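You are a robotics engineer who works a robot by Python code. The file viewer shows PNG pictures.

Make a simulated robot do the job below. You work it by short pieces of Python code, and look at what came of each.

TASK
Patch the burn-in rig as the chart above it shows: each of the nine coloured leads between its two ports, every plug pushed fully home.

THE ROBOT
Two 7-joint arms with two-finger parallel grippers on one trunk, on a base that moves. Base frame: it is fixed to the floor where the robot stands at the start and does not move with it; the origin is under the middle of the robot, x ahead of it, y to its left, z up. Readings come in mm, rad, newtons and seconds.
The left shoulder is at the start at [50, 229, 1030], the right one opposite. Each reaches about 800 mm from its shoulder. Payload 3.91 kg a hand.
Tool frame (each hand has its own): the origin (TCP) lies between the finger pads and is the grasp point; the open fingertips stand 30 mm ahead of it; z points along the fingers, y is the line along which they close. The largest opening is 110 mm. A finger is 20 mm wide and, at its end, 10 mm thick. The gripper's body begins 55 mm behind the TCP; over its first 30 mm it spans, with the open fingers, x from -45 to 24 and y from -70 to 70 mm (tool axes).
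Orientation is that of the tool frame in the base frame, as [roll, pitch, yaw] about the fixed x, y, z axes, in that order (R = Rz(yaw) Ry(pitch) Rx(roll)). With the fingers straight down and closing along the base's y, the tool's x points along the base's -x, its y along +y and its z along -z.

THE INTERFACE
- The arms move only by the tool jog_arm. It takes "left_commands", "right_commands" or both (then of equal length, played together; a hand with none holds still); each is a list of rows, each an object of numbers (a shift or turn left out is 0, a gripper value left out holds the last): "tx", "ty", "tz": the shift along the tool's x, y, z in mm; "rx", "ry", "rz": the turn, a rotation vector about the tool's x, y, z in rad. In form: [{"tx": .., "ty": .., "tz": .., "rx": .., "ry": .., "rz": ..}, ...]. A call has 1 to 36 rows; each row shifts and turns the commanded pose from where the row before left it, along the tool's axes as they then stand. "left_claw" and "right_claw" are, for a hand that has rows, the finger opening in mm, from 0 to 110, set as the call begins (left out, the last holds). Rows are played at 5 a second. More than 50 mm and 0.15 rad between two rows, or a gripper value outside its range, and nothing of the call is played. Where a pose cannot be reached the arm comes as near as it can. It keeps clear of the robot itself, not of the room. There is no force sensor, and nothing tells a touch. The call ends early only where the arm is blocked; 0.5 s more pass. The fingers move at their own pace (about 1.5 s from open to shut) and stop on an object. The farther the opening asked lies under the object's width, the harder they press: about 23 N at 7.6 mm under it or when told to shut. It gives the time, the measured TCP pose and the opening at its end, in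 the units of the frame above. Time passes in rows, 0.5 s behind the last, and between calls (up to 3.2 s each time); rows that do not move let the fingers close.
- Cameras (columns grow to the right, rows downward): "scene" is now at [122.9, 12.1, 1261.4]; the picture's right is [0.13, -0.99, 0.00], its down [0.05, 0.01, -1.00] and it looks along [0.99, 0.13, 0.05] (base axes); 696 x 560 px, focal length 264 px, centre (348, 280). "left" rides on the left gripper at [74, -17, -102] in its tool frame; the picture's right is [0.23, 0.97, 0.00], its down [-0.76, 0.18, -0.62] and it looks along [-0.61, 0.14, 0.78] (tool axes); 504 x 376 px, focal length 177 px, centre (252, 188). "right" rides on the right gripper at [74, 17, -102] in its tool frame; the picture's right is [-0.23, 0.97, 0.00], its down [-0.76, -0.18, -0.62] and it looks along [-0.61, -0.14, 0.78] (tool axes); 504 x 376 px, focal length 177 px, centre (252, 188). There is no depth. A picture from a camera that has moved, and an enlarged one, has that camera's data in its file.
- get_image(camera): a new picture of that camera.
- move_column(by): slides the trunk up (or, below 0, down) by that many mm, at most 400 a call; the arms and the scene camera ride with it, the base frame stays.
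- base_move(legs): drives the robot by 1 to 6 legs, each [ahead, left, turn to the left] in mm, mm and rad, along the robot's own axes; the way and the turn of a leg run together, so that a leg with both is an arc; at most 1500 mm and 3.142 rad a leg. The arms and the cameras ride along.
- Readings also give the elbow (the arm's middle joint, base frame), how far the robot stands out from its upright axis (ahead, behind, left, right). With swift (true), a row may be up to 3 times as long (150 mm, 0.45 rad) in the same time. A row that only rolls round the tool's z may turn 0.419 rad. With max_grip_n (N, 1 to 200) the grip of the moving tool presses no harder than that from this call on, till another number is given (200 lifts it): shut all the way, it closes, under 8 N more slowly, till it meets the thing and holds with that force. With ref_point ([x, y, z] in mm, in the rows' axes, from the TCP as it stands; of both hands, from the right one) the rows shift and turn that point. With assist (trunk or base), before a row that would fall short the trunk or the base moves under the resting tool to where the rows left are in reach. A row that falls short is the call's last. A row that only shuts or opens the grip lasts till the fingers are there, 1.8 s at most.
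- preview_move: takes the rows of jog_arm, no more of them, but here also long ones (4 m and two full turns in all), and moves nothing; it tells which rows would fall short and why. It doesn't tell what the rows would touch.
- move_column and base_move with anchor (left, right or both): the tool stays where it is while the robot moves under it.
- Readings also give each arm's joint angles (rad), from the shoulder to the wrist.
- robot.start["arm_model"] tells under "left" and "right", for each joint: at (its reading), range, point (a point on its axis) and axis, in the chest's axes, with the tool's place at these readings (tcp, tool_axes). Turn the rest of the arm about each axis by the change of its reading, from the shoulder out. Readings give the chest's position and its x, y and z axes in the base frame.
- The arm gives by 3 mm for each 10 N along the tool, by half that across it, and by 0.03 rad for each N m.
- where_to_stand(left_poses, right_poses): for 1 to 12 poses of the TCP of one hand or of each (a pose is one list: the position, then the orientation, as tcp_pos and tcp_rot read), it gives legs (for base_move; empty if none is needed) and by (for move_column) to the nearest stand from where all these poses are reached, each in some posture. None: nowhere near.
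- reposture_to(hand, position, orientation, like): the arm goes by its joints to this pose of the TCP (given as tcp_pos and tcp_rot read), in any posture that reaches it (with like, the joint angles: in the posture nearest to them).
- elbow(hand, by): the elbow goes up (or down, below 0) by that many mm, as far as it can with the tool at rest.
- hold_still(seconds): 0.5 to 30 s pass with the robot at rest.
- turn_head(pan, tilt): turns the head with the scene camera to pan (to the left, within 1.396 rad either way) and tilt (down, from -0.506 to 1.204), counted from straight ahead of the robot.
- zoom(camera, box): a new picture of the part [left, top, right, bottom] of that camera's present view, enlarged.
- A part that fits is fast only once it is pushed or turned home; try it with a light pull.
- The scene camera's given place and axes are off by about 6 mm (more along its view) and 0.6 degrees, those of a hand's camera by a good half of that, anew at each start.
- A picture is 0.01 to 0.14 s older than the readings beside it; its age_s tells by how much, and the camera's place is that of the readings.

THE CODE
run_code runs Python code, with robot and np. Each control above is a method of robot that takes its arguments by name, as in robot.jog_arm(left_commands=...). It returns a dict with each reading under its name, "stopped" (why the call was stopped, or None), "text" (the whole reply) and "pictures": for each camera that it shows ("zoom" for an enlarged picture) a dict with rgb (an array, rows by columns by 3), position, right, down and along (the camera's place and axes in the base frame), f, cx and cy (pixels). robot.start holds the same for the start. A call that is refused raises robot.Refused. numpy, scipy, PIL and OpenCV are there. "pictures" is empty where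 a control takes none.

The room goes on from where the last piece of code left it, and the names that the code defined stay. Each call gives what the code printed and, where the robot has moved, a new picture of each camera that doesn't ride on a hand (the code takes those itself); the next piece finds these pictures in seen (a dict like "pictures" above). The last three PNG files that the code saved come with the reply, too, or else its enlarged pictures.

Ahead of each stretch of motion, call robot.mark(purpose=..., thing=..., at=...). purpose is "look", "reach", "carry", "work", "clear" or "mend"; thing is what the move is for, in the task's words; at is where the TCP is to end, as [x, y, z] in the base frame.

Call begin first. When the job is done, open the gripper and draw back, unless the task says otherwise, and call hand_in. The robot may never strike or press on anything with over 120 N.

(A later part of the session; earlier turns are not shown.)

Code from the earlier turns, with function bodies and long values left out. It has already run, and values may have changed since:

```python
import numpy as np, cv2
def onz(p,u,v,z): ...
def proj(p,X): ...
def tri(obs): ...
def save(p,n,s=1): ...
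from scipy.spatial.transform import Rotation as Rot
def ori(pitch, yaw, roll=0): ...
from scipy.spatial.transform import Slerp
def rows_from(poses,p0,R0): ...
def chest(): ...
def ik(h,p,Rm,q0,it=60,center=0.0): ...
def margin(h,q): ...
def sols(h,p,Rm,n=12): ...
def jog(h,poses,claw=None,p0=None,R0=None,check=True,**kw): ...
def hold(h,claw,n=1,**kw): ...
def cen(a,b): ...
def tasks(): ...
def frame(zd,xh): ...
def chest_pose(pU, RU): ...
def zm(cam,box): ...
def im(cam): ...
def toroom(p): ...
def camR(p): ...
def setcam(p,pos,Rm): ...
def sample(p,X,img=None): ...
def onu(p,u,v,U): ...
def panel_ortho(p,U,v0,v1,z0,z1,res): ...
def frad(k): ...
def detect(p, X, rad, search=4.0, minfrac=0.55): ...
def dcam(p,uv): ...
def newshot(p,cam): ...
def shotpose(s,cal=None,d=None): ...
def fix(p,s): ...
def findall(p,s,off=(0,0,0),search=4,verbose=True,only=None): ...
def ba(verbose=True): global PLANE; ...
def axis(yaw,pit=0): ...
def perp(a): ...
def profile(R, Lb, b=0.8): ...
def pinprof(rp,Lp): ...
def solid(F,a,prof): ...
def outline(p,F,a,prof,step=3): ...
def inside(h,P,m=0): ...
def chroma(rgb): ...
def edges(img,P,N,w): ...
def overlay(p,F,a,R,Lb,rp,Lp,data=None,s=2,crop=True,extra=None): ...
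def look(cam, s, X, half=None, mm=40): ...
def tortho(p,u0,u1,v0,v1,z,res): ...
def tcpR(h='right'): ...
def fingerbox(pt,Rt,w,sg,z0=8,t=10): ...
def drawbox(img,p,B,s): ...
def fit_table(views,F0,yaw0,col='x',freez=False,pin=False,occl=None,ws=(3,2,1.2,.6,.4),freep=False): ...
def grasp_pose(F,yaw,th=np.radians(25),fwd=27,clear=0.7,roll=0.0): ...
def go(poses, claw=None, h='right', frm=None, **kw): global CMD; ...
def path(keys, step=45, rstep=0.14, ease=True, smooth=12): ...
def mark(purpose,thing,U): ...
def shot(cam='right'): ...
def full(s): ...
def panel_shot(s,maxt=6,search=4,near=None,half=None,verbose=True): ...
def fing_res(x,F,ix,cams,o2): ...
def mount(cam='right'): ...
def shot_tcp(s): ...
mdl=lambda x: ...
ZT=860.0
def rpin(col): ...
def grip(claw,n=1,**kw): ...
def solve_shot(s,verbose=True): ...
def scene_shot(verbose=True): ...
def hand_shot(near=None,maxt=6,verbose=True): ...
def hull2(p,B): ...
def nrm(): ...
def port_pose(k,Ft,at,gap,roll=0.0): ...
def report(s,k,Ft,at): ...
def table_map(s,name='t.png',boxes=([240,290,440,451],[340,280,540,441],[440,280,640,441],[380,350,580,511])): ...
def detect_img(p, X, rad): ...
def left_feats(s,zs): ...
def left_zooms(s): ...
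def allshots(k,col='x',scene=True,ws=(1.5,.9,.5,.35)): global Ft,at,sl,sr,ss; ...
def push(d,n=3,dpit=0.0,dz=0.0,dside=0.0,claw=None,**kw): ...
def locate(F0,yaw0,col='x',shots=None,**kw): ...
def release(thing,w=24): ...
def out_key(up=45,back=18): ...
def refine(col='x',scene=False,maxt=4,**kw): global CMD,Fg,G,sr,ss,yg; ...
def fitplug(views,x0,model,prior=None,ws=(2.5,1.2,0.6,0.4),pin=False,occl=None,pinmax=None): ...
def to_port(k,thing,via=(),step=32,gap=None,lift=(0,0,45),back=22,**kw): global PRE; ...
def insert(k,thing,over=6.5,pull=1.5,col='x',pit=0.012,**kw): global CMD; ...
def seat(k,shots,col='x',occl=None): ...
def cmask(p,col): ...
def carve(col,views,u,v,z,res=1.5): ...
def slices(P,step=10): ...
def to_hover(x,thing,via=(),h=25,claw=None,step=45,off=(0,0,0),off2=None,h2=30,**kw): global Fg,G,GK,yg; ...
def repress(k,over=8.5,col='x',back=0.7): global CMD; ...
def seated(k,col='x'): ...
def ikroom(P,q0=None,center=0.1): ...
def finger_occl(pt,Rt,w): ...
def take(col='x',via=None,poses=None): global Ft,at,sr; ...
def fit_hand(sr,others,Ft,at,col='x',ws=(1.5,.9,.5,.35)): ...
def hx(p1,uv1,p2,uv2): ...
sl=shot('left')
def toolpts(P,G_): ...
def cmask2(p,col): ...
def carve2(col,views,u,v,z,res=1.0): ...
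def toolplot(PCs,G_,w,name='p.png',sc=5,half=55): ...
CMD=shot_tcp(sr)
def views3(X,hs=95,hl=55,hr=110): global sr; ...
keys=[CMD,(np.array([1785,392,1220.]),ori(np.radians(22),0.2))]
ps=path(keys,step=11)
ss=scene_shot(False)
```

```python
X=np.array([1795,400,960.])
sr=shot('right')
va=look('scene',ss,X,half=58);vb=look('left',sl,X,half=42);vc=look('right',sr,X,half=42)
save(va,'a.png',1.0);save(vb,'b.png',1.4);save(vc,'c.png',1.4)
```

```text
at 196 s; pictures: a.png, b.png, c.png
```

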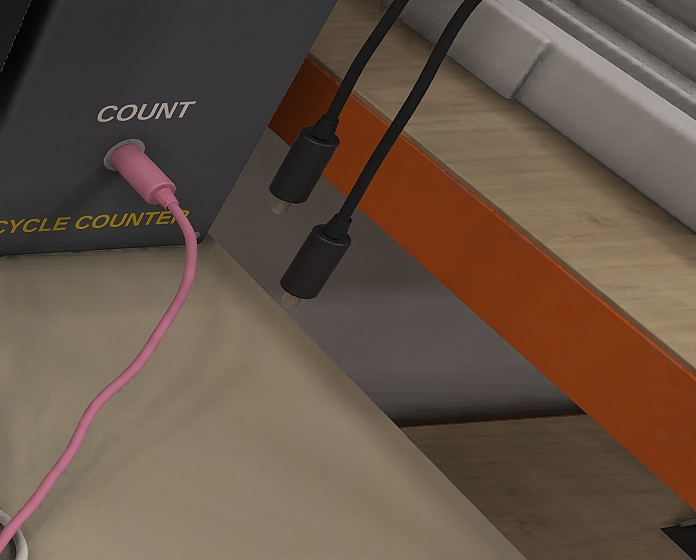

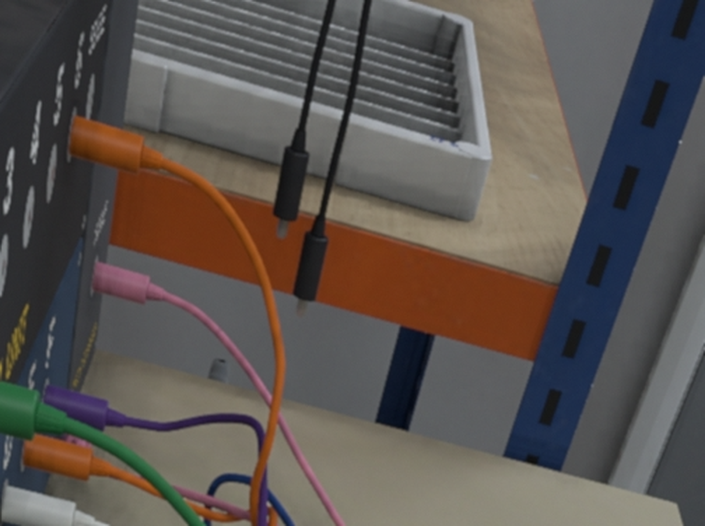

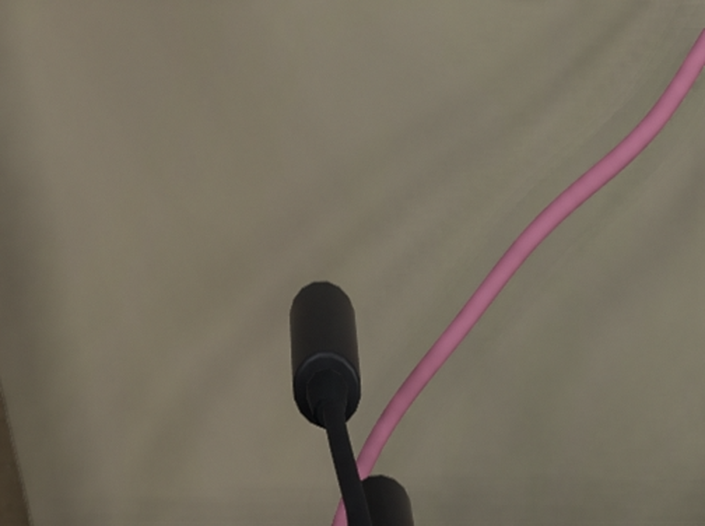

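```python
T1=tri([(va,287,307),(vb,301/1.4,316/1.4)]);T2=tri([(va,277,212),(vb,281/1.4,237/1.4)]);print(T1,T2)
pin0=CMD[0]+CMD[1][:,2]*24;print('pinch',pin0,T1[0]-pin0,T2[0]-pin0)
L1=pin0[2]-T1[0][2];off1=(T1[0]-pin0)[:2]
def at_pinch(p,Rm): return (np.array(p,float)-Rm[:,2]*24,Rm)
R1=ori(np.radians(18),-0.19)
def tilt(a): return Rot.from_rotvec([a,0,0]).as_matrix()@R1
print(tilt(0.6)[:,2])
land=np.array([1630,950.]);p1=np.r_[land-off1,ZT+L1]
keysA=[CMD,at_pinch([1700,500,1205],ori(np.radians(20),0.05)),at_pinch([1645,680,1190],R1),at_pinch(p1+[0,-40,22],R1),at_pinch(p1+[0,0,8],R1)]
psA=path(keysA,step=38,smooth=40)
lay=[]
for dh in np.r_[4,12,22,34,50,70,95,120,145,170,195,215,232,L1-30,L1-22]:
    s=dh+38*(1-np.exp(-dh/18));du=20*min(1,dh/32)-(s/290)*50
    lay.append(at_pinch(p1+[du,-s,-dh],tilt(0.6*min(1,dh/200))))
print(len(psA),len(lay),p1)
q=None
for P in psA[::3]+lay[::2]:
    q,e,m,el,wr=ikroom(P,q);print((P[0]+P[1][:,2]*24).round(),q.round(2),e,m,el,wr)
print(robot.preview_move(right_commands=rows_from(psA+lay,*CMD))['text'])
```

```text
(array([1814.23,  394.64,  928.19]), [array([ 0.4, -1.1]), array([0.2, 0.6])]) (array([1832.65,  402.17,  962.39]), [array([ 0.4, -0.9]), array([0.1, 0.6])])
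pinch [1793.81  393.79 1197.75] [  20.42    0.85 -269.56] [  38.84    8.38 -235.36]
[ 0.3   0.49 -0.82]
17 15 [1609.58  949.15 1129.56]
[1781.  408. 1199.] [ 2.01  1.25 -1.49  1.28  1.62 -1.71 -0.12] 0.0 0.3 [1441.  402. 1250.] [1703.  394. 1398.]
[1710.  496. 1203.] [ 2.07  1.37 -1.46  1.78  1.67 -1.81  0.37] 0.0 0.2 [1406.  390. 1240.] [1637.  491. 1404.]
[1669.  601. 1197.] [ 2.16  1.26 -1.51  2.08  1.78 -1.82  0.93] 0.0 0.18 [1429.  400. 1263.] [1600.  606. 1399.]
[1641.  709. 1185.] [ 2.26  0.98 -1.59  2.22  1.89 -1.73  1.44] 0.0 0.28 [1483.  444. 1319.] [1576.  722. 1388.]
[1623.  820. 1166.] [ 2.27  0.6  -1.62  2.19  1.93 -1.58  1.76] 0.0 0.32 [1541.  533. 1371.] [1558.  833. 1370.]
[1610.  931. 1143.] [ 2.24  0.2  -1.63  2.01  1.92 -1.5   1.96] 0.0 0.5 [1576.  648. 1390.] [1546.  943. 1346.]
[1610.  938. 1126.] [ 2.21  0.18 -1.65  2.03  1.87 -1.46  2.  ] 0.0 0.49 [1583.  654. 1383.] [1545.  948. 1329.]
[1615.  900. 1108.] [ 2.16  0.34 -1.67  2.17  1.79 -1.42  2.  ] 0.0 0.34 [1584.  605. 1364.] [1550.  899. 1311.]
[1615.  864. 1080.] [ 2.07  0.53 -1.69  2.33  1.66 -1.36  2.01] 0.0 0.19 [1580.  550. 1329.] [1550.  845. 1283.]
[1607.  816. 1035.] [ 1.87  0.84 -1.7   2.51  1.42 -1.28  1.96] 2.8 0.0 [1548.  472. 1261.] [1544.  771. 1234.]
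[1598.  766.  985.] [ 1.55  1.26 -1.68  2.51  1.2  -1.1   1.69] 43.2 0.0 [1451.  401. 1195.] [1560.  681. 1171.]
[1589.  716.  935.] [ 1.23  1.57 -1.66  2.51  1.2  -0.73  1.29] 7.9 0.0 [1354.  380. 1191.] [1528.  611. 1110.]
[1583.  679.  898.] [ 1.02  1.66 -1.62  2.43  1.28 -0.55  1.05] 0.0 0.09 [1330.  379. 1202.] [1518.  575. 1073.]
[1580.  664.  882.] [ 0.89  1.67 -1.56  2.38  1.33 -0.48  0.94] 0.0 0.13 [1327.  379. 1207.] [1515.  559. 1057.]
right hand would fall short: row 25, 26, 27, 28, 29, 30, 31, 32 (row 25: joint 4 at its end (1 is at the shoulder); short by 38.0 mm and 0.07 rad; another posture of the arm reaches the last pose; with assist the robot looks for a place from which the rows are in reach)
at 198 s; pictures: scene
```

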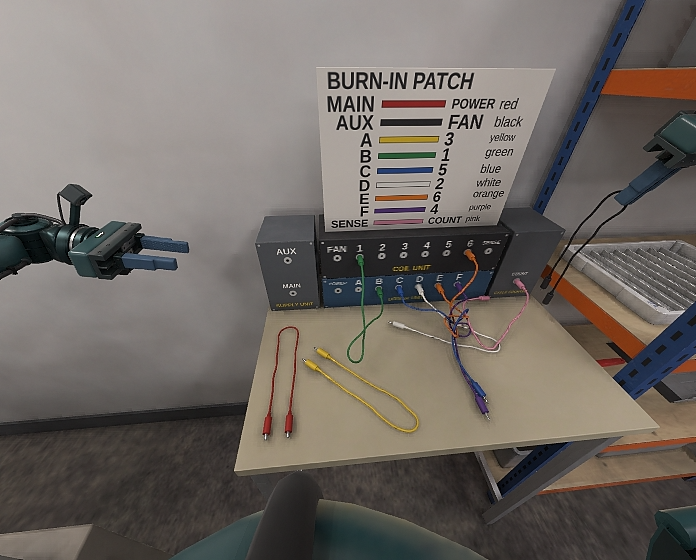

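```python
R1=ori(np.radians(-8),-0.19);L1=264.;off1=np.array([0.,0])
p1=np.r_[land-off1,ZT+L1]
keysA=[CMD,at_pinch([1705,500,1205],ori(np.radians(10),0.05)),at_pinch([1650,680,1185],ori(np.radians(-4),-0.15)),at_pinch(p1+[0,-60,26],R1),at_pinch(p1+[0,0,14],R1)]
dense=path(keysA,step=2,rstep=0.02,smooth=40,ease=False);n=20
tt=np.arange(1,n+1)/n;ww=tt-np.sin(2*np.pi*tt)/(2*np.pi)*0.55
psA=[dense[min(len(dense)-1,max(0,int(round(w*len(dense)))-1))] for w in ww]
def laypath(p1,L1,du0=16,dend=-48,c=38):
    lay=[]
    for dh in np.r_[3,10,20,32,48,68,92,118,144,170,194,212,L1-36,L1-27,L1-22]:
        s=dh+c*(1-np.exp(-dh/18));du=du0*min(1,dh/20)+(s/285)*dend
        lay.append(at_pinch(p1+[du,-s,-dh],tilt(0.6*min(1,dh/220))))
    return lay
lay=laypath(p1,L1)
q=None
for P in psA[::3]+lay[::2]:
    q,e,m,el,wr=ikroom(P,q);print((P[0]+P[1][:,2]*24).round(),q.round(2),e,m,el,wr)
print(max(np.linalg.norm(a[0]-b[0]) for a,b in zip(psA[1:],psA)))
t=robot.preview_move(right_commands=rows_from(psA+lay,*CMD))['text'];print(t)
if 'every row is in reach' in t:
    mark('carry','black lead, to the front of the table',lay[-1][0]);go(psA)
    ss=scene_shot(False);sr=shot('right');X=np.array([1635,950,900.])
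    va=look('scene',ss,X,half=70);vb=look('left',sl,X,half=70);vc=look('right',sr,X,half=50)
    save(va,'a.png',1.0);save(vb,'b.png',1.4);save(vc,'c.png',1.4)
```

```text
[1785.  405. 1198.] [ 2.01  1.23 -1.5   1.24  1.62 -1.72 -0.15] 0.0 0.29 [1447.  405. 1253.] [1710.  390. 1399.]
[1749.  448. 1201.] [ 2.09  1.26 -1.56  1.46  1.65 -1.82  0.1 ] 0.0 0.19 [1434.  401. 1256.] [1691.  440. 1407.]
[1698.  530. 1201.] [ 2.2   1.23 -1.65  1.72  1.81 -1.93  0.51] 0.0 0.08 [1435.  404. 1270.] [1669.  529. 1413.]
[1658.  658. 1187.] [ 2.25  1.01 -1.73  1.89  2.09 -1.86  1.06] 0.0 0.15 [1480.  438. 1311.] [1666.  656. 1401.]
[1640.  787. 1167.] [ 2.17  0.69 -1.69  1.91  2.2  -1.69  1.41] 0.0 0.32 [1545.  509. 1341.] [1662.  783. 1380.]
[1632.  881. 1151.] [ 2.09  0.41 -1.64  1.81  2.21 -1.6   1.58] 0.0 0.41 [1589.  585. 1344.] [1661.  876. 1363.]
[1630.  936. 1141.] [ 2.05  0.24 -1.61  1.7   2.18 -1.58  1.65] 0.0 0.43 [1607.  635. 1338.] [1659.  931. 1353.]
[1631.  941. 1121.] [ 2.    0.24 -1.61  1.72  2.13 -1.55  1.67] 0.0 0.46 [1614.  637. 1325.] [1660.  934. 1333.]
[1638.  905. 1104.] [ 1.95  0.39 -1.62  1.83  2.08 -1.51  1.62] 0.0 0.49 [1610.  592. 1307.] [1668.  887. 1315.]
[1632.  867. 1076.] [ 1.87  0.57 -1.62  1.99  2.01 -1.44  1.59] 0.0 0.53 [1596.  540. 1278.] [1661.  833. 1285.]
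[1624.  820. 1032.] [ 1.71  0.82 -1.6   2.14  1.9  -1.35  1.47] 0.0 0.38 [1559.  477. 1231.] [1653.  762. 1236.]
[1615.  768.  980.] [ 1.48  1.1  -1.56  2.21  1.82 -1.23  1.21] 0.0 0.31 [1493.  422. 1185.] [1645.  682. 1174.]
[1607.  718.  930.] [ 1.23  1.31 -1.51  2.15  1.87 -1.1   0.84] 0.0 0.36 [1429.  396. 1167.] [1636.  606. 1110.]
[1601.  684.  896.] [ 1.05  1.39 -1.46  2.06  1.95 -1.04  0.58] 0.0 0.45 [1403.  389. 1164.] [1630.  560. 1068.]
[1599.  670.  882.] [ 0.95  1.4  -1.4   2.02  1.96 -1.04  0.51] 0.0 0.49 [1396.  388. 1161.] [1628.  546. 1054.]
47.881186613727934
every row is in reach
t 202.3 at [1632.39  950.84 1160.8 ] read-cmd [-0.89  1.47 -0.97] [-1. -1.  0.] w 3.1 stopped None q [2.04, 0.19, -1.61, 1.66, 2.17, -1.58, 1.66]
at 204 s; pictures: scene, a.png, b.png, c.png
```

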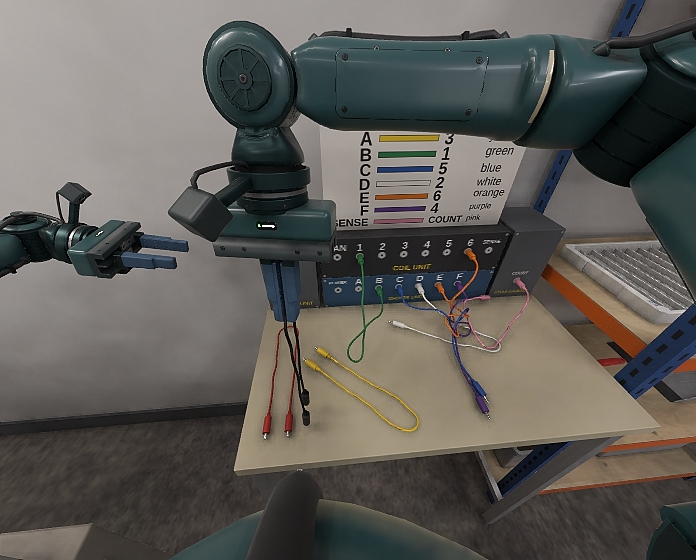

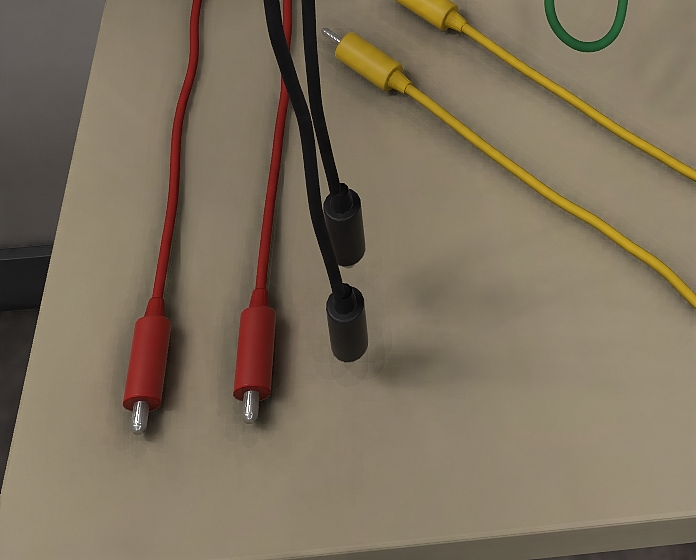

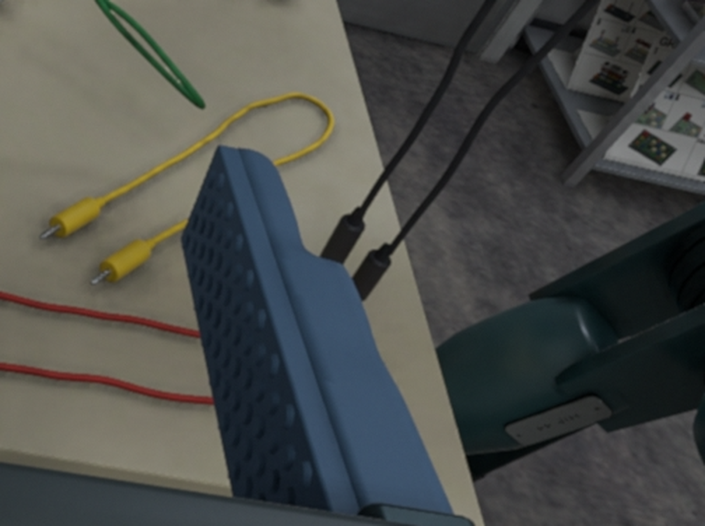

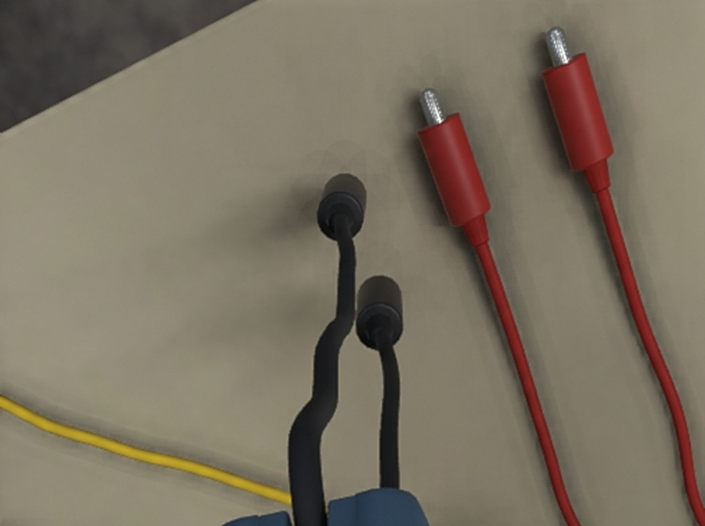

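```python
T1=tri([(va,345,297),(vb,382/1.4,256/1.4),(vc,342/1.4,217/1.4)]);T2=tri([(va,342,203),(vb,354/1.4,220/1.4),(vc,380/1.4,323/1.4)]);print(T1,T2)
pin0=CMD[0]+CMD[1][:,2]*24;print('pinch',pin0,T1[0]-pin0,T2[0]-pin0,'tip heights',T1[0][2]-41.6-ZT,T2[0][2]-41.6-ZT)
```

```text
(array([1623.31,  951.02,  909.52]), [array([-3.4,  3.7]), array([1.1, 0.6]), array([-2.2,  6.3])]) (array([1648.09,  950.74,  927.92]), [array([-2.6, -0.6]), array([1.1, 1.7]), array([-3.8,  4. ])])
pinch [1630.  950. 1138.] [  -6.69    1.02 -228.48] [  18.09    0.74 -210.08] tip heights 7.9206497703680725 26.316818273360695
at 204 s; pictures: none, as the robot has not moved
```

```python
L1=270.;p1=np.array([1630,950,ZT+L1]);lay=laypath(p1,L1,du0=14,dend=-46,c=34)
print([(P[0]+P[1][:,2]*24).round().tolist() for P in lay])
go(lay)
ss=scene_shot(False);sr=shot('right');X=np.array([1620,800,870.])
save(look('scene',ss,X,half=120),'a.png',1.8);save(im('right'),'c.png',2)
```

```text
[[1631.0, 942.0, 1127.0], [1633.0, 926.0, 1120.0], [1637.0, 907.0, 1110.0], [1634.0, 890.0, 1098.0], [1631.0, 870.0, 1082.0], [1628.0, 849.0, 1062.0], [1624.0, 824.0, 1038.0], [1619.0, 798.0, 1012.0], [1615.0, 772.0, 986.0], [1611.0, 746.0, 960.0], [1607.0, 722.0, 936.0], [1604.0, 704.0, 918.0], [1601.0, 682.0, 896.0], [1599.0, 673.0, 887.0], [1598.0, 668.0, 882.0]]
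t 211.1 at [1602.3   655.66  899.  ] read-cmd [ 0.53  1.6  -2.26] [-1. -4. -3.] w 3.1 stopped None q [1.35, 1.41, -1.82, 2.04, 2.01, -0.98, 0.49]
at 211 s; pictures: scene, a.png, c.png
```

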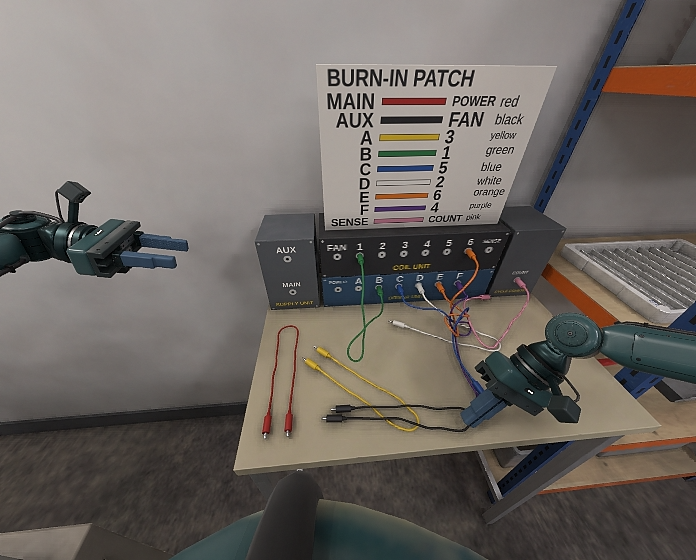

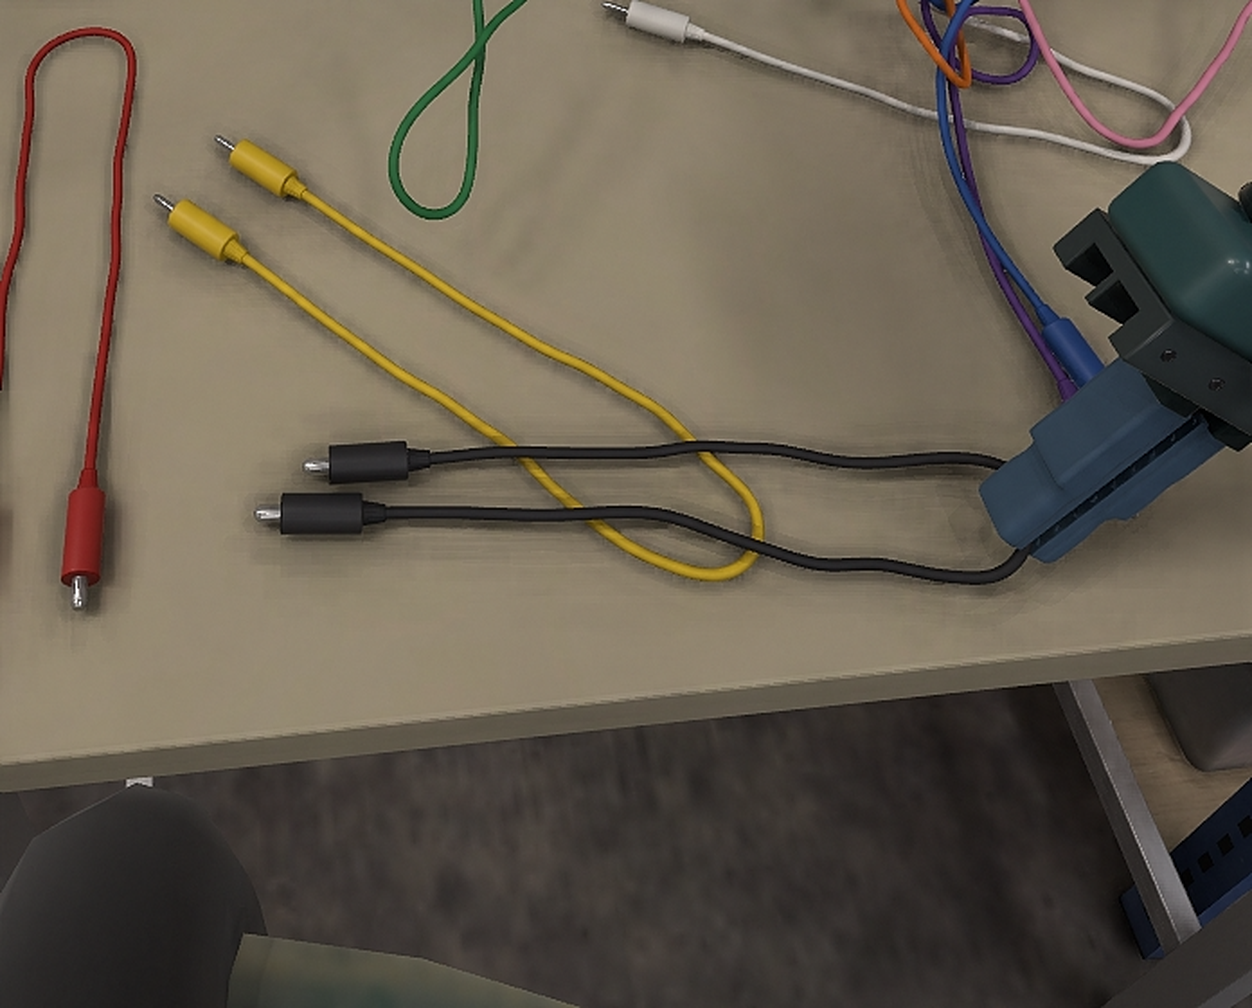

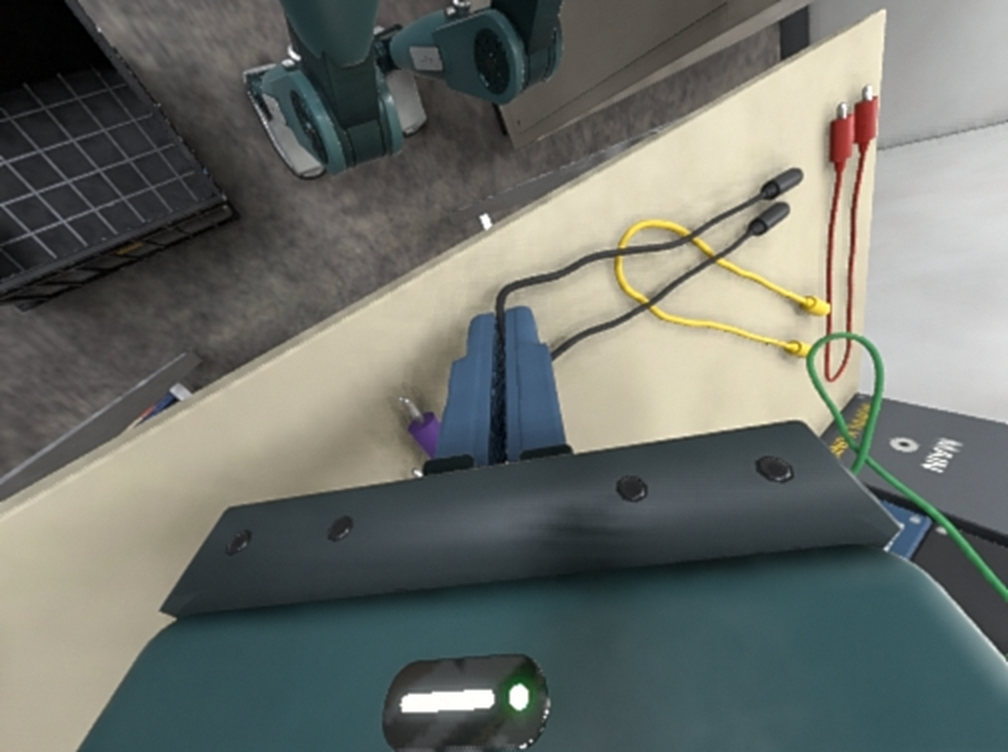

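```python
sl=shot('left');left_feats(sl,left_zooms(sl));solve_shot(sl,False)
X=np.array([1860,520,900.])
va=look('scene',ss,X,half=58);vb=look('left',sl,X,half=42)
PCs={}
for col in ['pink','purple','orange','blue','white']:
    P=carve2(col,[va,vb],(1730,1925),(420,660),(861,1030),1.5);PCs[col]=P
    if col!='white': print(col,len(P));slices(P,10)
save(va,'a.png',1.8);save(vb,'b.png',2.4)
```

```text
pink 2924
1920 [(460, 866)]
1910 [(479, 873)]
1850 [(567, 900)]
1840 [(531, 946), (568, 898)]
1830 [(425, 903), (571, 899), (566, 950), (546, 945)]
1820 [(594, 949)]
1810 [(456, 892), (597, 939), (574, 897)]
1800 [(470, 887), (593, 929), (630, 941)]
1790 [(481, 881), (588, 917), (574, 892), (555, 865), (564, 874)]
1780 [(494, 875), (572, 888), (583, 905), (622, 918)]
1770 [(573, 890), (506, 871), (510, 861)]
1760 [(522, 865), (566, 881)]
1750 [(540, 867)]
purple 3017
1920 [(557, 922)]
1910 [(560, 922)]
1900 [(549, 912), (564, 924)]
1890 [(556, 918), (568, 925)]
1880 [(559, 921)]
1870 [(560, 922)]
1860 [(564, 928)]
1850 [(571, 935)]
1840 [(582, 942)]
1830 [(594, 945)]
1820 [(619, 920)]
1810 [(562, 872), (574, 890), (585, 895), (618, 892), (601, 886)]
1800 [(567, 862), (592, 902), (598, 904), (603, 906), (582, 898), (622, 896), (606, 877), (615, 883), (608, 890)]
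1790 [(577, 872), (614, 888), (620, 890)]
1780 [(625, 1005), (602, 882)]
1770 [(619, 880)]
1760 [(621, 876)]
orange 11606
1920 [(543, 891), (609, 918)]
1910 [(554, 895), (611, 920)]
1900 [(538, 992), (565, 900), (612, 921)]
1890 [(543, 995), (574, 904), (614, 921)]
1880 [(550, 998), (584, 907), (611, 919)]
1870 [(557, 1001), (593, 908), (608, 915)]
1860 [(564, 1002)]
1850 [(572, 1004), (605, 911), (587, 903), (423, 948)]
1840 [(581, 1006), (610, 912), (570, 893), (579, 898)]
1830 [(444, 966), (452, 968), (563, 892), (573, 896), (609, 912), (658, 996), (600, 983), (589, 1009)]
1820 [(598, 1012)]
1810 [(608, 1015), (610, 899), (635, 909)]
1800 [(617, 1017), (604, 884), (627, 894), (636, 906)]
1790 [(628, 1020), (631, 901), (605, 879), (610, 892), (620, 886)]
1780 [(640, 1020), (613, 890), (625, 896)]
1770 [(650, 1022)]
1760 [(658, 1028)]
blue 2261
1880 [(618, 868)]
1870 [(654, 885)]
1850 [(596, 865)]
1840 [(658, 912), (564, 909), (578, 869), (612, 886)]
1830 [(644, 917), (573, 914), (582, 887)]
1820 [(645, 925), (589, 900), (596, 883), (609, 890)]
1810 [(640, 928), (600, 903), (597, 912)]
1800 [(610, 905), (621, 909)]
1780 [(612, 969), (625, 890)]
1770 [(627, 886)]
1760 [(629, 883)]
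1750 [(631, 878)]
at 211 s; pictures: a.png, b.png
```

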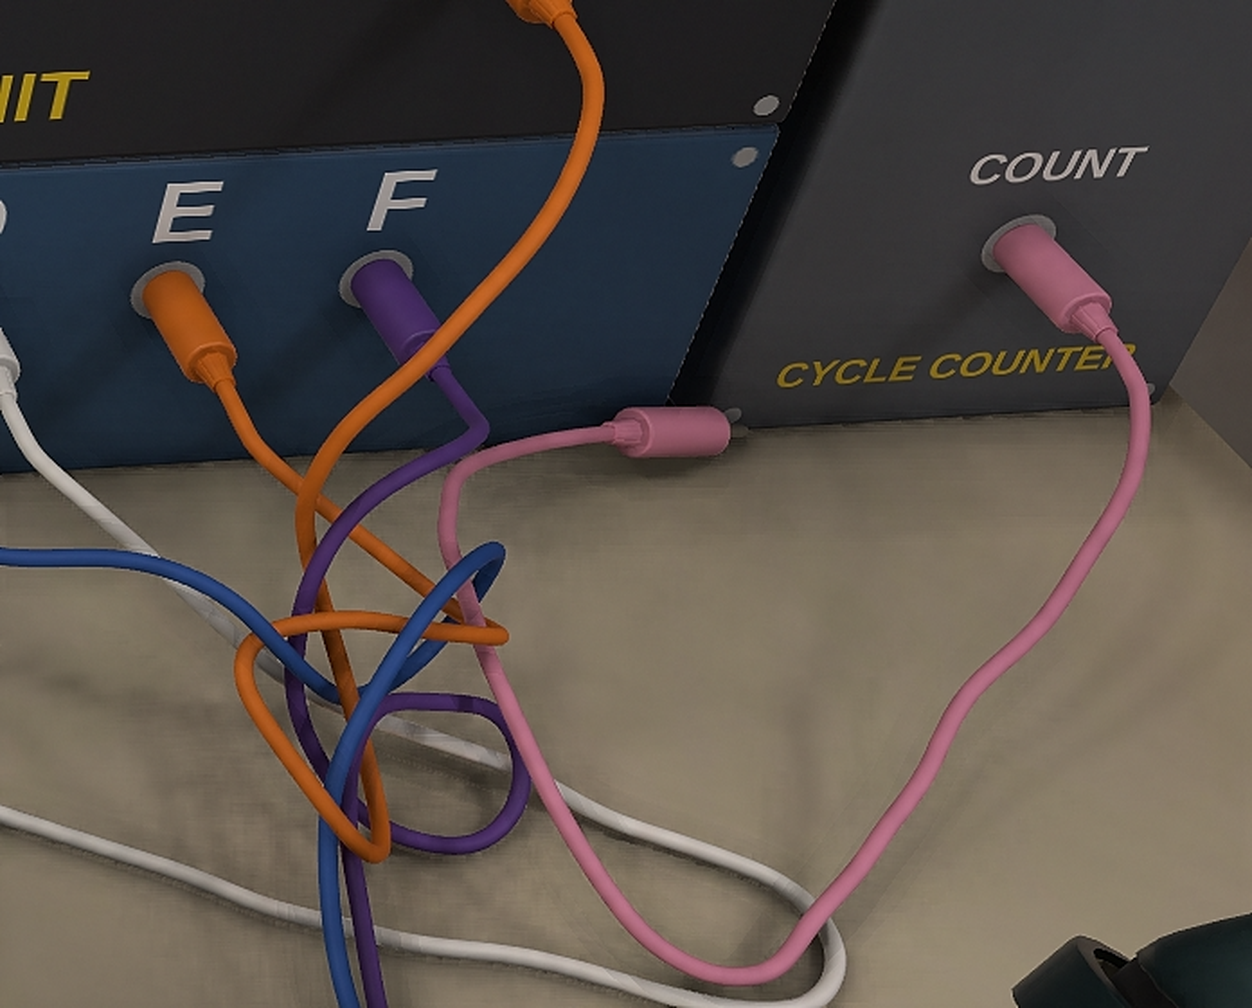

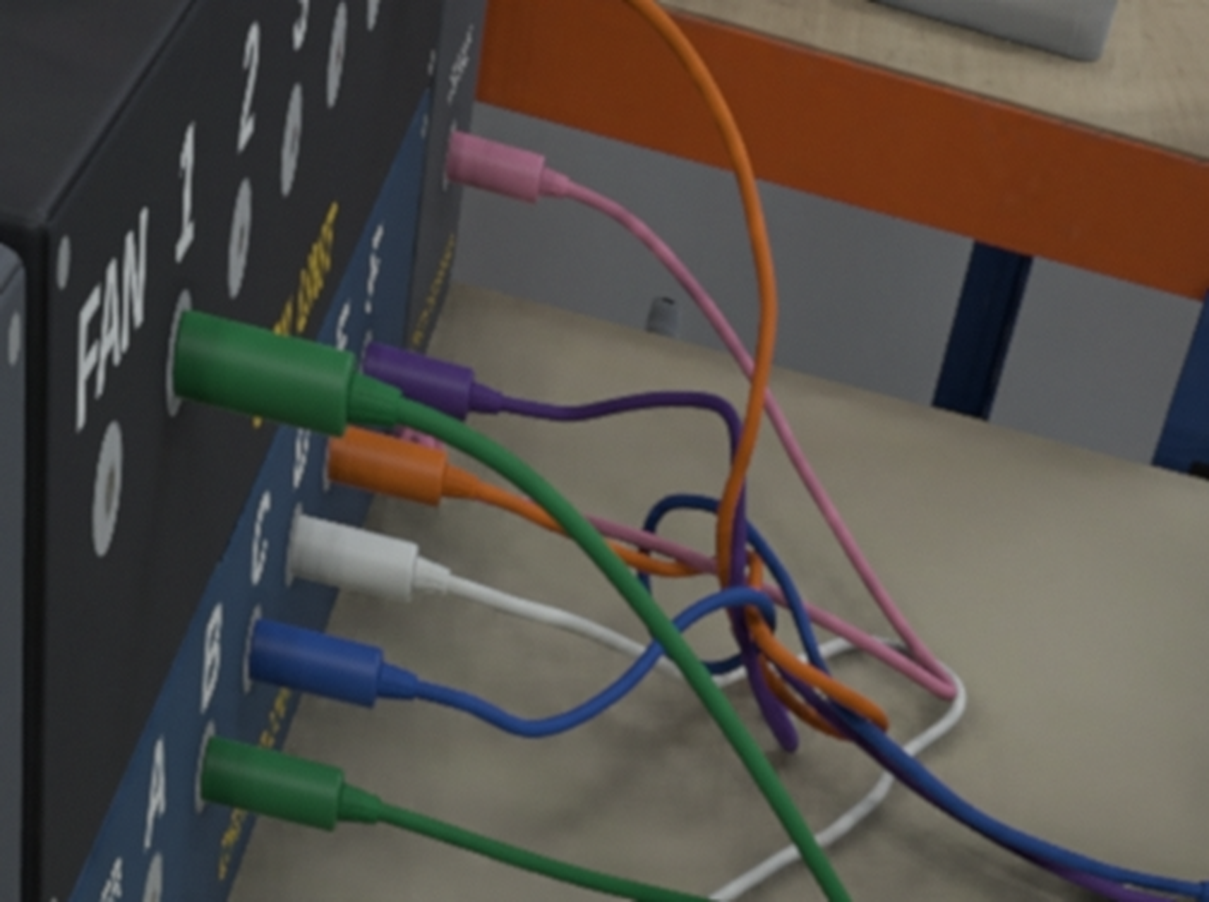

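```python
for px in [(730,430),(645,432),(608,434),(560,440),(520,448),(480,460),(455,478),(447,520)]:
    o=[]
    for z in (866,872,878,884,890,896,902):
        X=onz(va,px[0]/1.8,px[1]/1.8,z);o.append((z,X[:2].round().astype(int).tolist(),(proj(vb,X)*2.4).round().astype(int).tolist()))
    print(px,o)
Rk=Rot.from_rotvec(np.array([-0.25,0.97,0])*-0.78).as_matrix()@ori(np.radians(-15),-1.32);print(Rk.round(2))
Tk=np.array([1907,514,877.]);Pk=(Tk-30*Rk[:,2],Rk);print(ikroom(Pk))
for nm,c in dict(f1=[10,18,30],f2=[-10,18,30],f3=[10,-18,30],f4=[-10,-18,30],r1=[24,54,-57],r2=[-24,54,-57],r3=[24,-54,-57],r4=[-24,-54,-57],cam=[74,17,-102],box=[-45,0,-90]).items(): print(nm,(Pk[0]+Rk@np.array(c,float)).round())
```

```text
(730, 430) [(866, [1919, 450], [416, 422]), (872, [1912, 456], [437, 415]), (878, [1906, 462], [458, 406]), (884, [1900, 467], [479, 398]), (890, [1893, 473], [501, 390]), (896, [1887, 478], [524, 381]), (902, [1881, 484], [547, 373])]
(645, 432) [(866, [1920, 473], [401, 452]), (872, [1913, 478], [423, 443]), (878, [1907, 483], [444, 435]), (884, [1901, 489], [466, 427]), (890, [1895, 494], [489, 418]), (896, [1888, 499], [512, 409]), (902, [1882, 505], [535, 400])]
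(608, 434) [(866, [1920, 483], [396, 465]), (872, [1914, 488], [418, 457]), (878, [1907, 493], [439, 449]), (884, [1901, 498], [462, 440]), (890, [1895, 503], [484, 431]), (896, [1888, 509], [507, 422]), (902, [1882, 514], [531, 413])]
(560, 440) [(866, [1919, 496], [393, 485]), (872, [1913, 501], [415, 477]), (878, [1906, 506], [437, 468]), (884, [1900, 511], [460, 460]), (890, [1894, 516], [483, 451]), (896, [1887, 521], [506, 442]), (902, [1881, 526], [530, 432])]
(520, 448) [(866, [1917, 508], [395, 504]), (872, [1911, 513], [416, 495]), (878, [1904, 518], [439, 487]), (884, [1898, 523], [461, 478]), (890, [1892, 528], [485, 469]), (896, [1885, 532], [508, 460]), (902, [1879, 537], [532, 450])]
(480, 460) [(866, [1913, 521], [401, 525]), (872, [1907, 525], [423, 517]), (878, [1901, 530], [445, 508]), (884, [1895, 535], [468, 499]), (890, [1888, 539], [491, 489]), (896, [1882, 544], [515, 480]), (902, [1876, 549], [540, 470])]
(455, 478) [(866, [1907, 530], [417, 545]), (872, [1901, 535], [439, 536]), (878, [1895, 539], [462, 527]), (884, [1889, 544], [485, 518]), (890, [1883, 548], [508, 508]), (896, [1877, 553], [532, 499]), (902, [1870, 557], [557, 489])]
(447, 520) [(866, [1893, 539], [464, 571]), (872, [1887, 543], [487, 562]), (878, [1881, 548], [509, 553]), (884, [1875, 552], [532, 544]), (890, [1869, 557], [556, 535]), (896, [1863, 561], [580, 525]), (902, [1857, 566], [604, 515])]
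[[-0.42  0.69  0.59]
 [ 0.89  0.18  0.42]
 [ 0.18  0.7  -0.69]]
(array([ 1.12,  1.05, -1.42,  1.09,  2.2 , -0.66,  0.8 ]), 0.0, 0.66, array([1491.,  431., 1123.]), array([1776.,  421., 1028.]))
f1 [1915.  526.  892.]
f2 [1924.  508.  888.]
f3 [1890.  520.  866.]
f4 [1899.  502.  862.]
r1 [1882.  508.  979.]
r2 [1902.  466.  970.]
r3 [1808.  489.  903.]
r4 [1828.  447.  894.]
cam [1809.  527.  993.]
box [1854.  423.  951.]
at 211 s; pictures: none, as the robot has not moved
```

```python
release('black lead, laid down',20)
Ck=np.array([1900,520,882.]);Tk=Ck+6*Rk[:,2];Pk=(Tk-30*Rk[:,2],Rk);mark('reach','pink lead, cable behind its loose plug',Pk[0])
Rh=Slerp([0,1],Rot.from_matrix([CMD[1],Rk]))
keys=[CMD,(CMD[0]-CMD[1][:,2]*40,CMD[1]),(np.array([1720,545,975.]),Rh(0.5).as_matrix()),(np.array([1820,485,962.]),Rh(0.95).as_matrix()),(Pk[0]-35*Rk[:,2],Rk)]
ps=path(keys,step=42);print(len(ps))
q=None
for P in ps[::2]:
    q,e,m,el,wr=ikroom(P,q);print(P[0].round(),q.round(2),e,m,el,wr)
go(ps,claw=15)
ss=scene_shot(False);sr=hand_shot(verbose=False);print(len(sr['obs']),shot_tcp(sr)[0]-CMD[0])
va=look('scene',ss,Ck,half=58);vb=look('left',sl,Ck,half=42);vc=look('right',sr,Ck,half=70)
def drawpts(p,Xs,c=(0,255,0)):
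    q=dict(p);q['rgb']=p['rgb'].copy()
    for X in Xs: cv2.circle(q['rgb'],tuple(int(round(a)) for a in proj(p,np.array(X,float))),2,c,-1)
    return q
cab=[(1914,488,872),(1907,505,877),(1899,522,883),(1885,541,893),(1877,553,896),(1860,563,899)]
save(drawpts(va,cab),'a.png',1.5);save(drawpts(vb,cab),'b.png',2);save(drawpts(vc,cab),'c.png',2)
```

```text
t 211.9 w 20.2 at [1602.29  655.76  899.  ] None
11
[1605.  642.  918.] [ 1.23  1.45 -1.63  2.02  2.03 -1.07  0.48] 0.0 0.49 [1390.  385. 1174.] [1631.  532. 1070.]
[1651.  597.  950.] [ 1.19  1.5  -1.48  1.89  2.13 -1.1   0.51] 0.0 0.62 [1376.  383. 1180.] [1649.  480. 1099.]
[1707.  555.  970.] [ 1.15  1.49 -1.37  1.74  2.18 -1.03  0.61] 0.0 0.68 [1379.  383. 1179.] [1667.  438. 1115.]
[1763.  519.  969.] [ 1.08  1.43 -1.28  1.59  2.16 -0.91  0.74] 0.0 0.7 [1394.  386. 1169.] [1687.  414. 1108.]
[1818.  488.  960.] [ 1.    1.33 -1.2   1.44  2.08 -0.76  0.93] 0.0 0.79 [1417.  394. 1152.] [1712.  402. 1092.]
[1865.  495.  922.] [ 0.93  1.14 -1.1   1.24  1.97 -0.74  0.95] 0.0 0.89 [1458.  416. 1115.] [1752.  415. 1053.]
t 214.5 at [1865.38  496.61  921.  ] read-cmd [ 0.45  1.42 -1.45] [-2. -5.  2.] w 15.1 stopped None q [1.34, 1.16, -1.73, 1.24, 2.35, -0.58, 0.78]
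6 [ 0.28  0.9  -1.32]
at 215 s; pictures: scene, a.png, b.png, c.png
```

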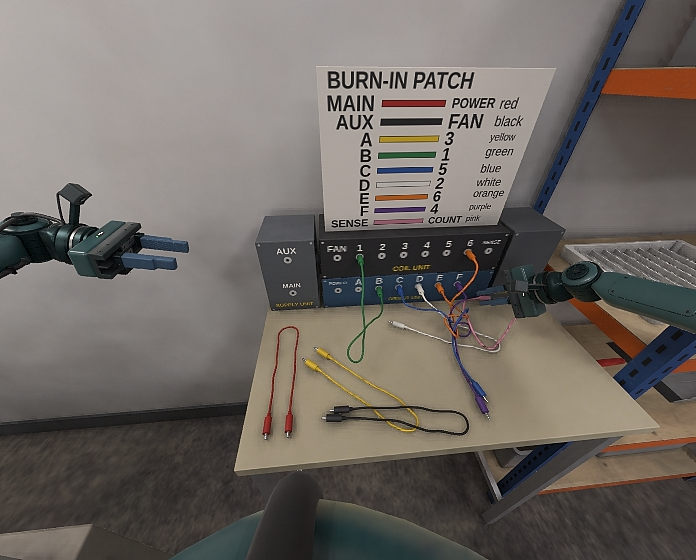

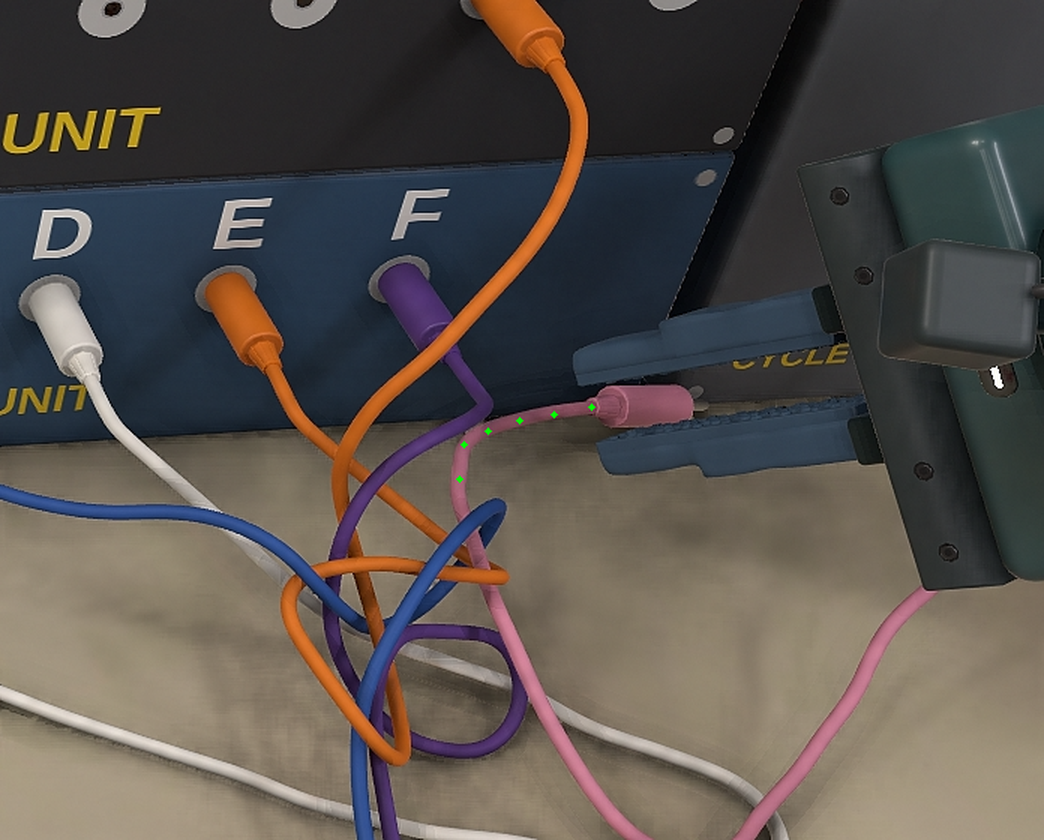

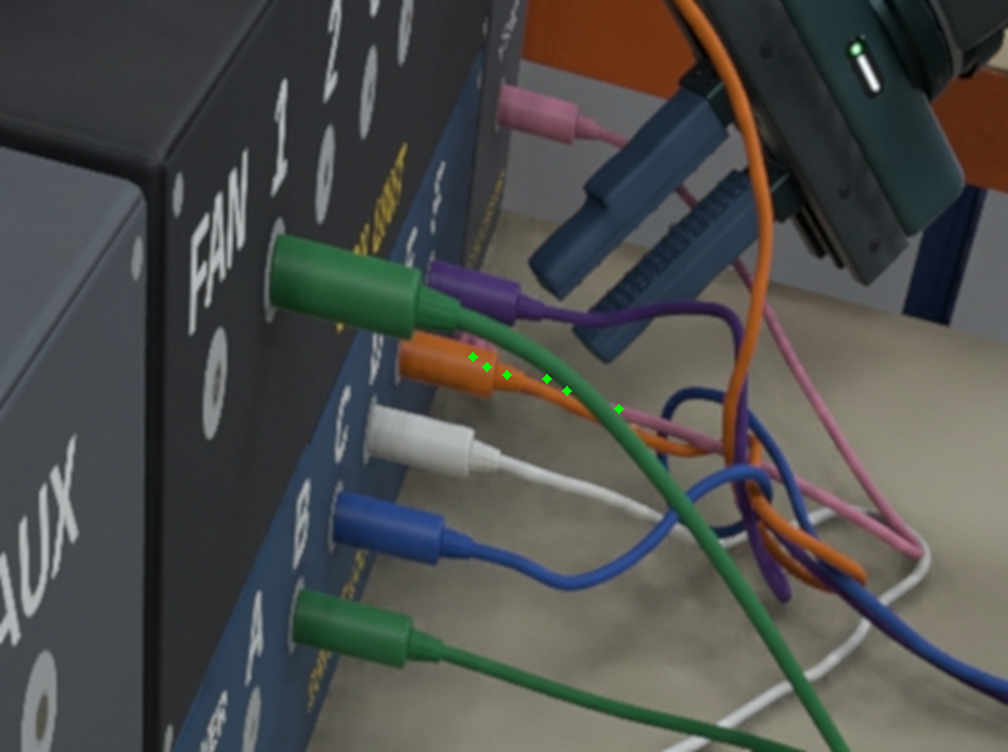

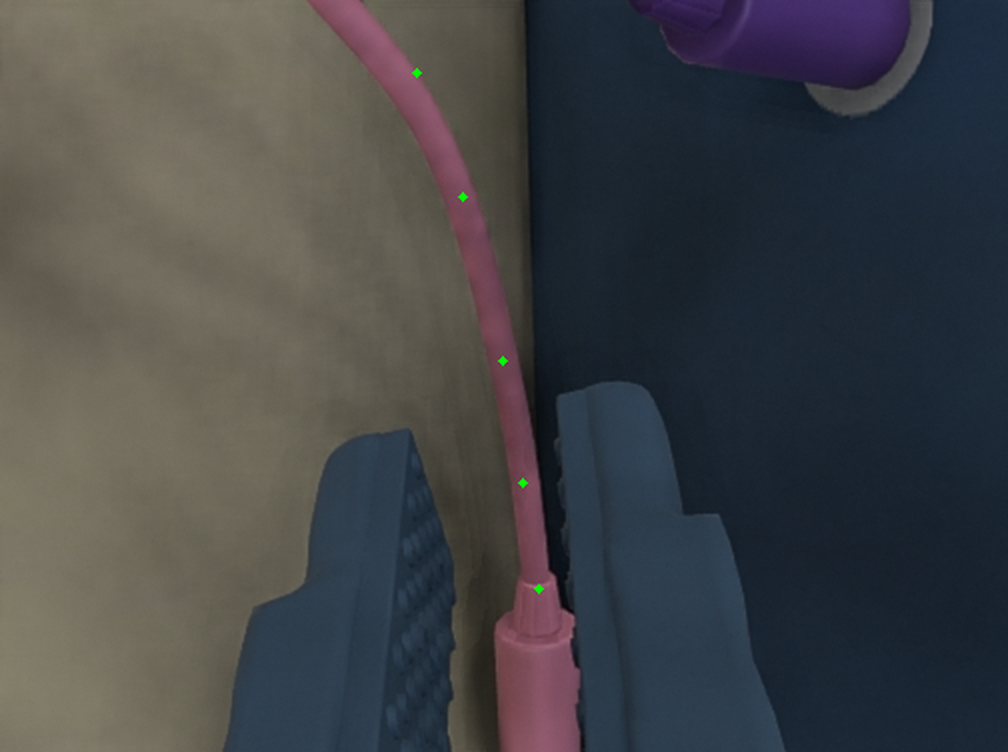

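```python
CMD=shot_tcp(sr)
Pk=(Pk[0]+Rk@[1.5,0.4,1.2],Rk)
go(path([CMD,Pk],step=16,smooth=0));grip(0)
sr=hand_shot(verbose=False)
save(look('scene',ss,Ck,half=58),'a.png',1.3);save(look('right',sr,Ck,half=90),'c.png',2)
```

```text
t 215.9 at [1885.7   513.87  899.3 ] read-cmd [-0.39  2.05  1.11] [ 0.  3. -5.] w 15.1 stopped None q [1.29, 1.06, -1.71, 1.15, 2.37, -0.55, 0.77]
t 216.7 w 3.1 at [1885.6   513.86  899.3 ] None
at 217 s; pictures: scene, a.png, c.png
```

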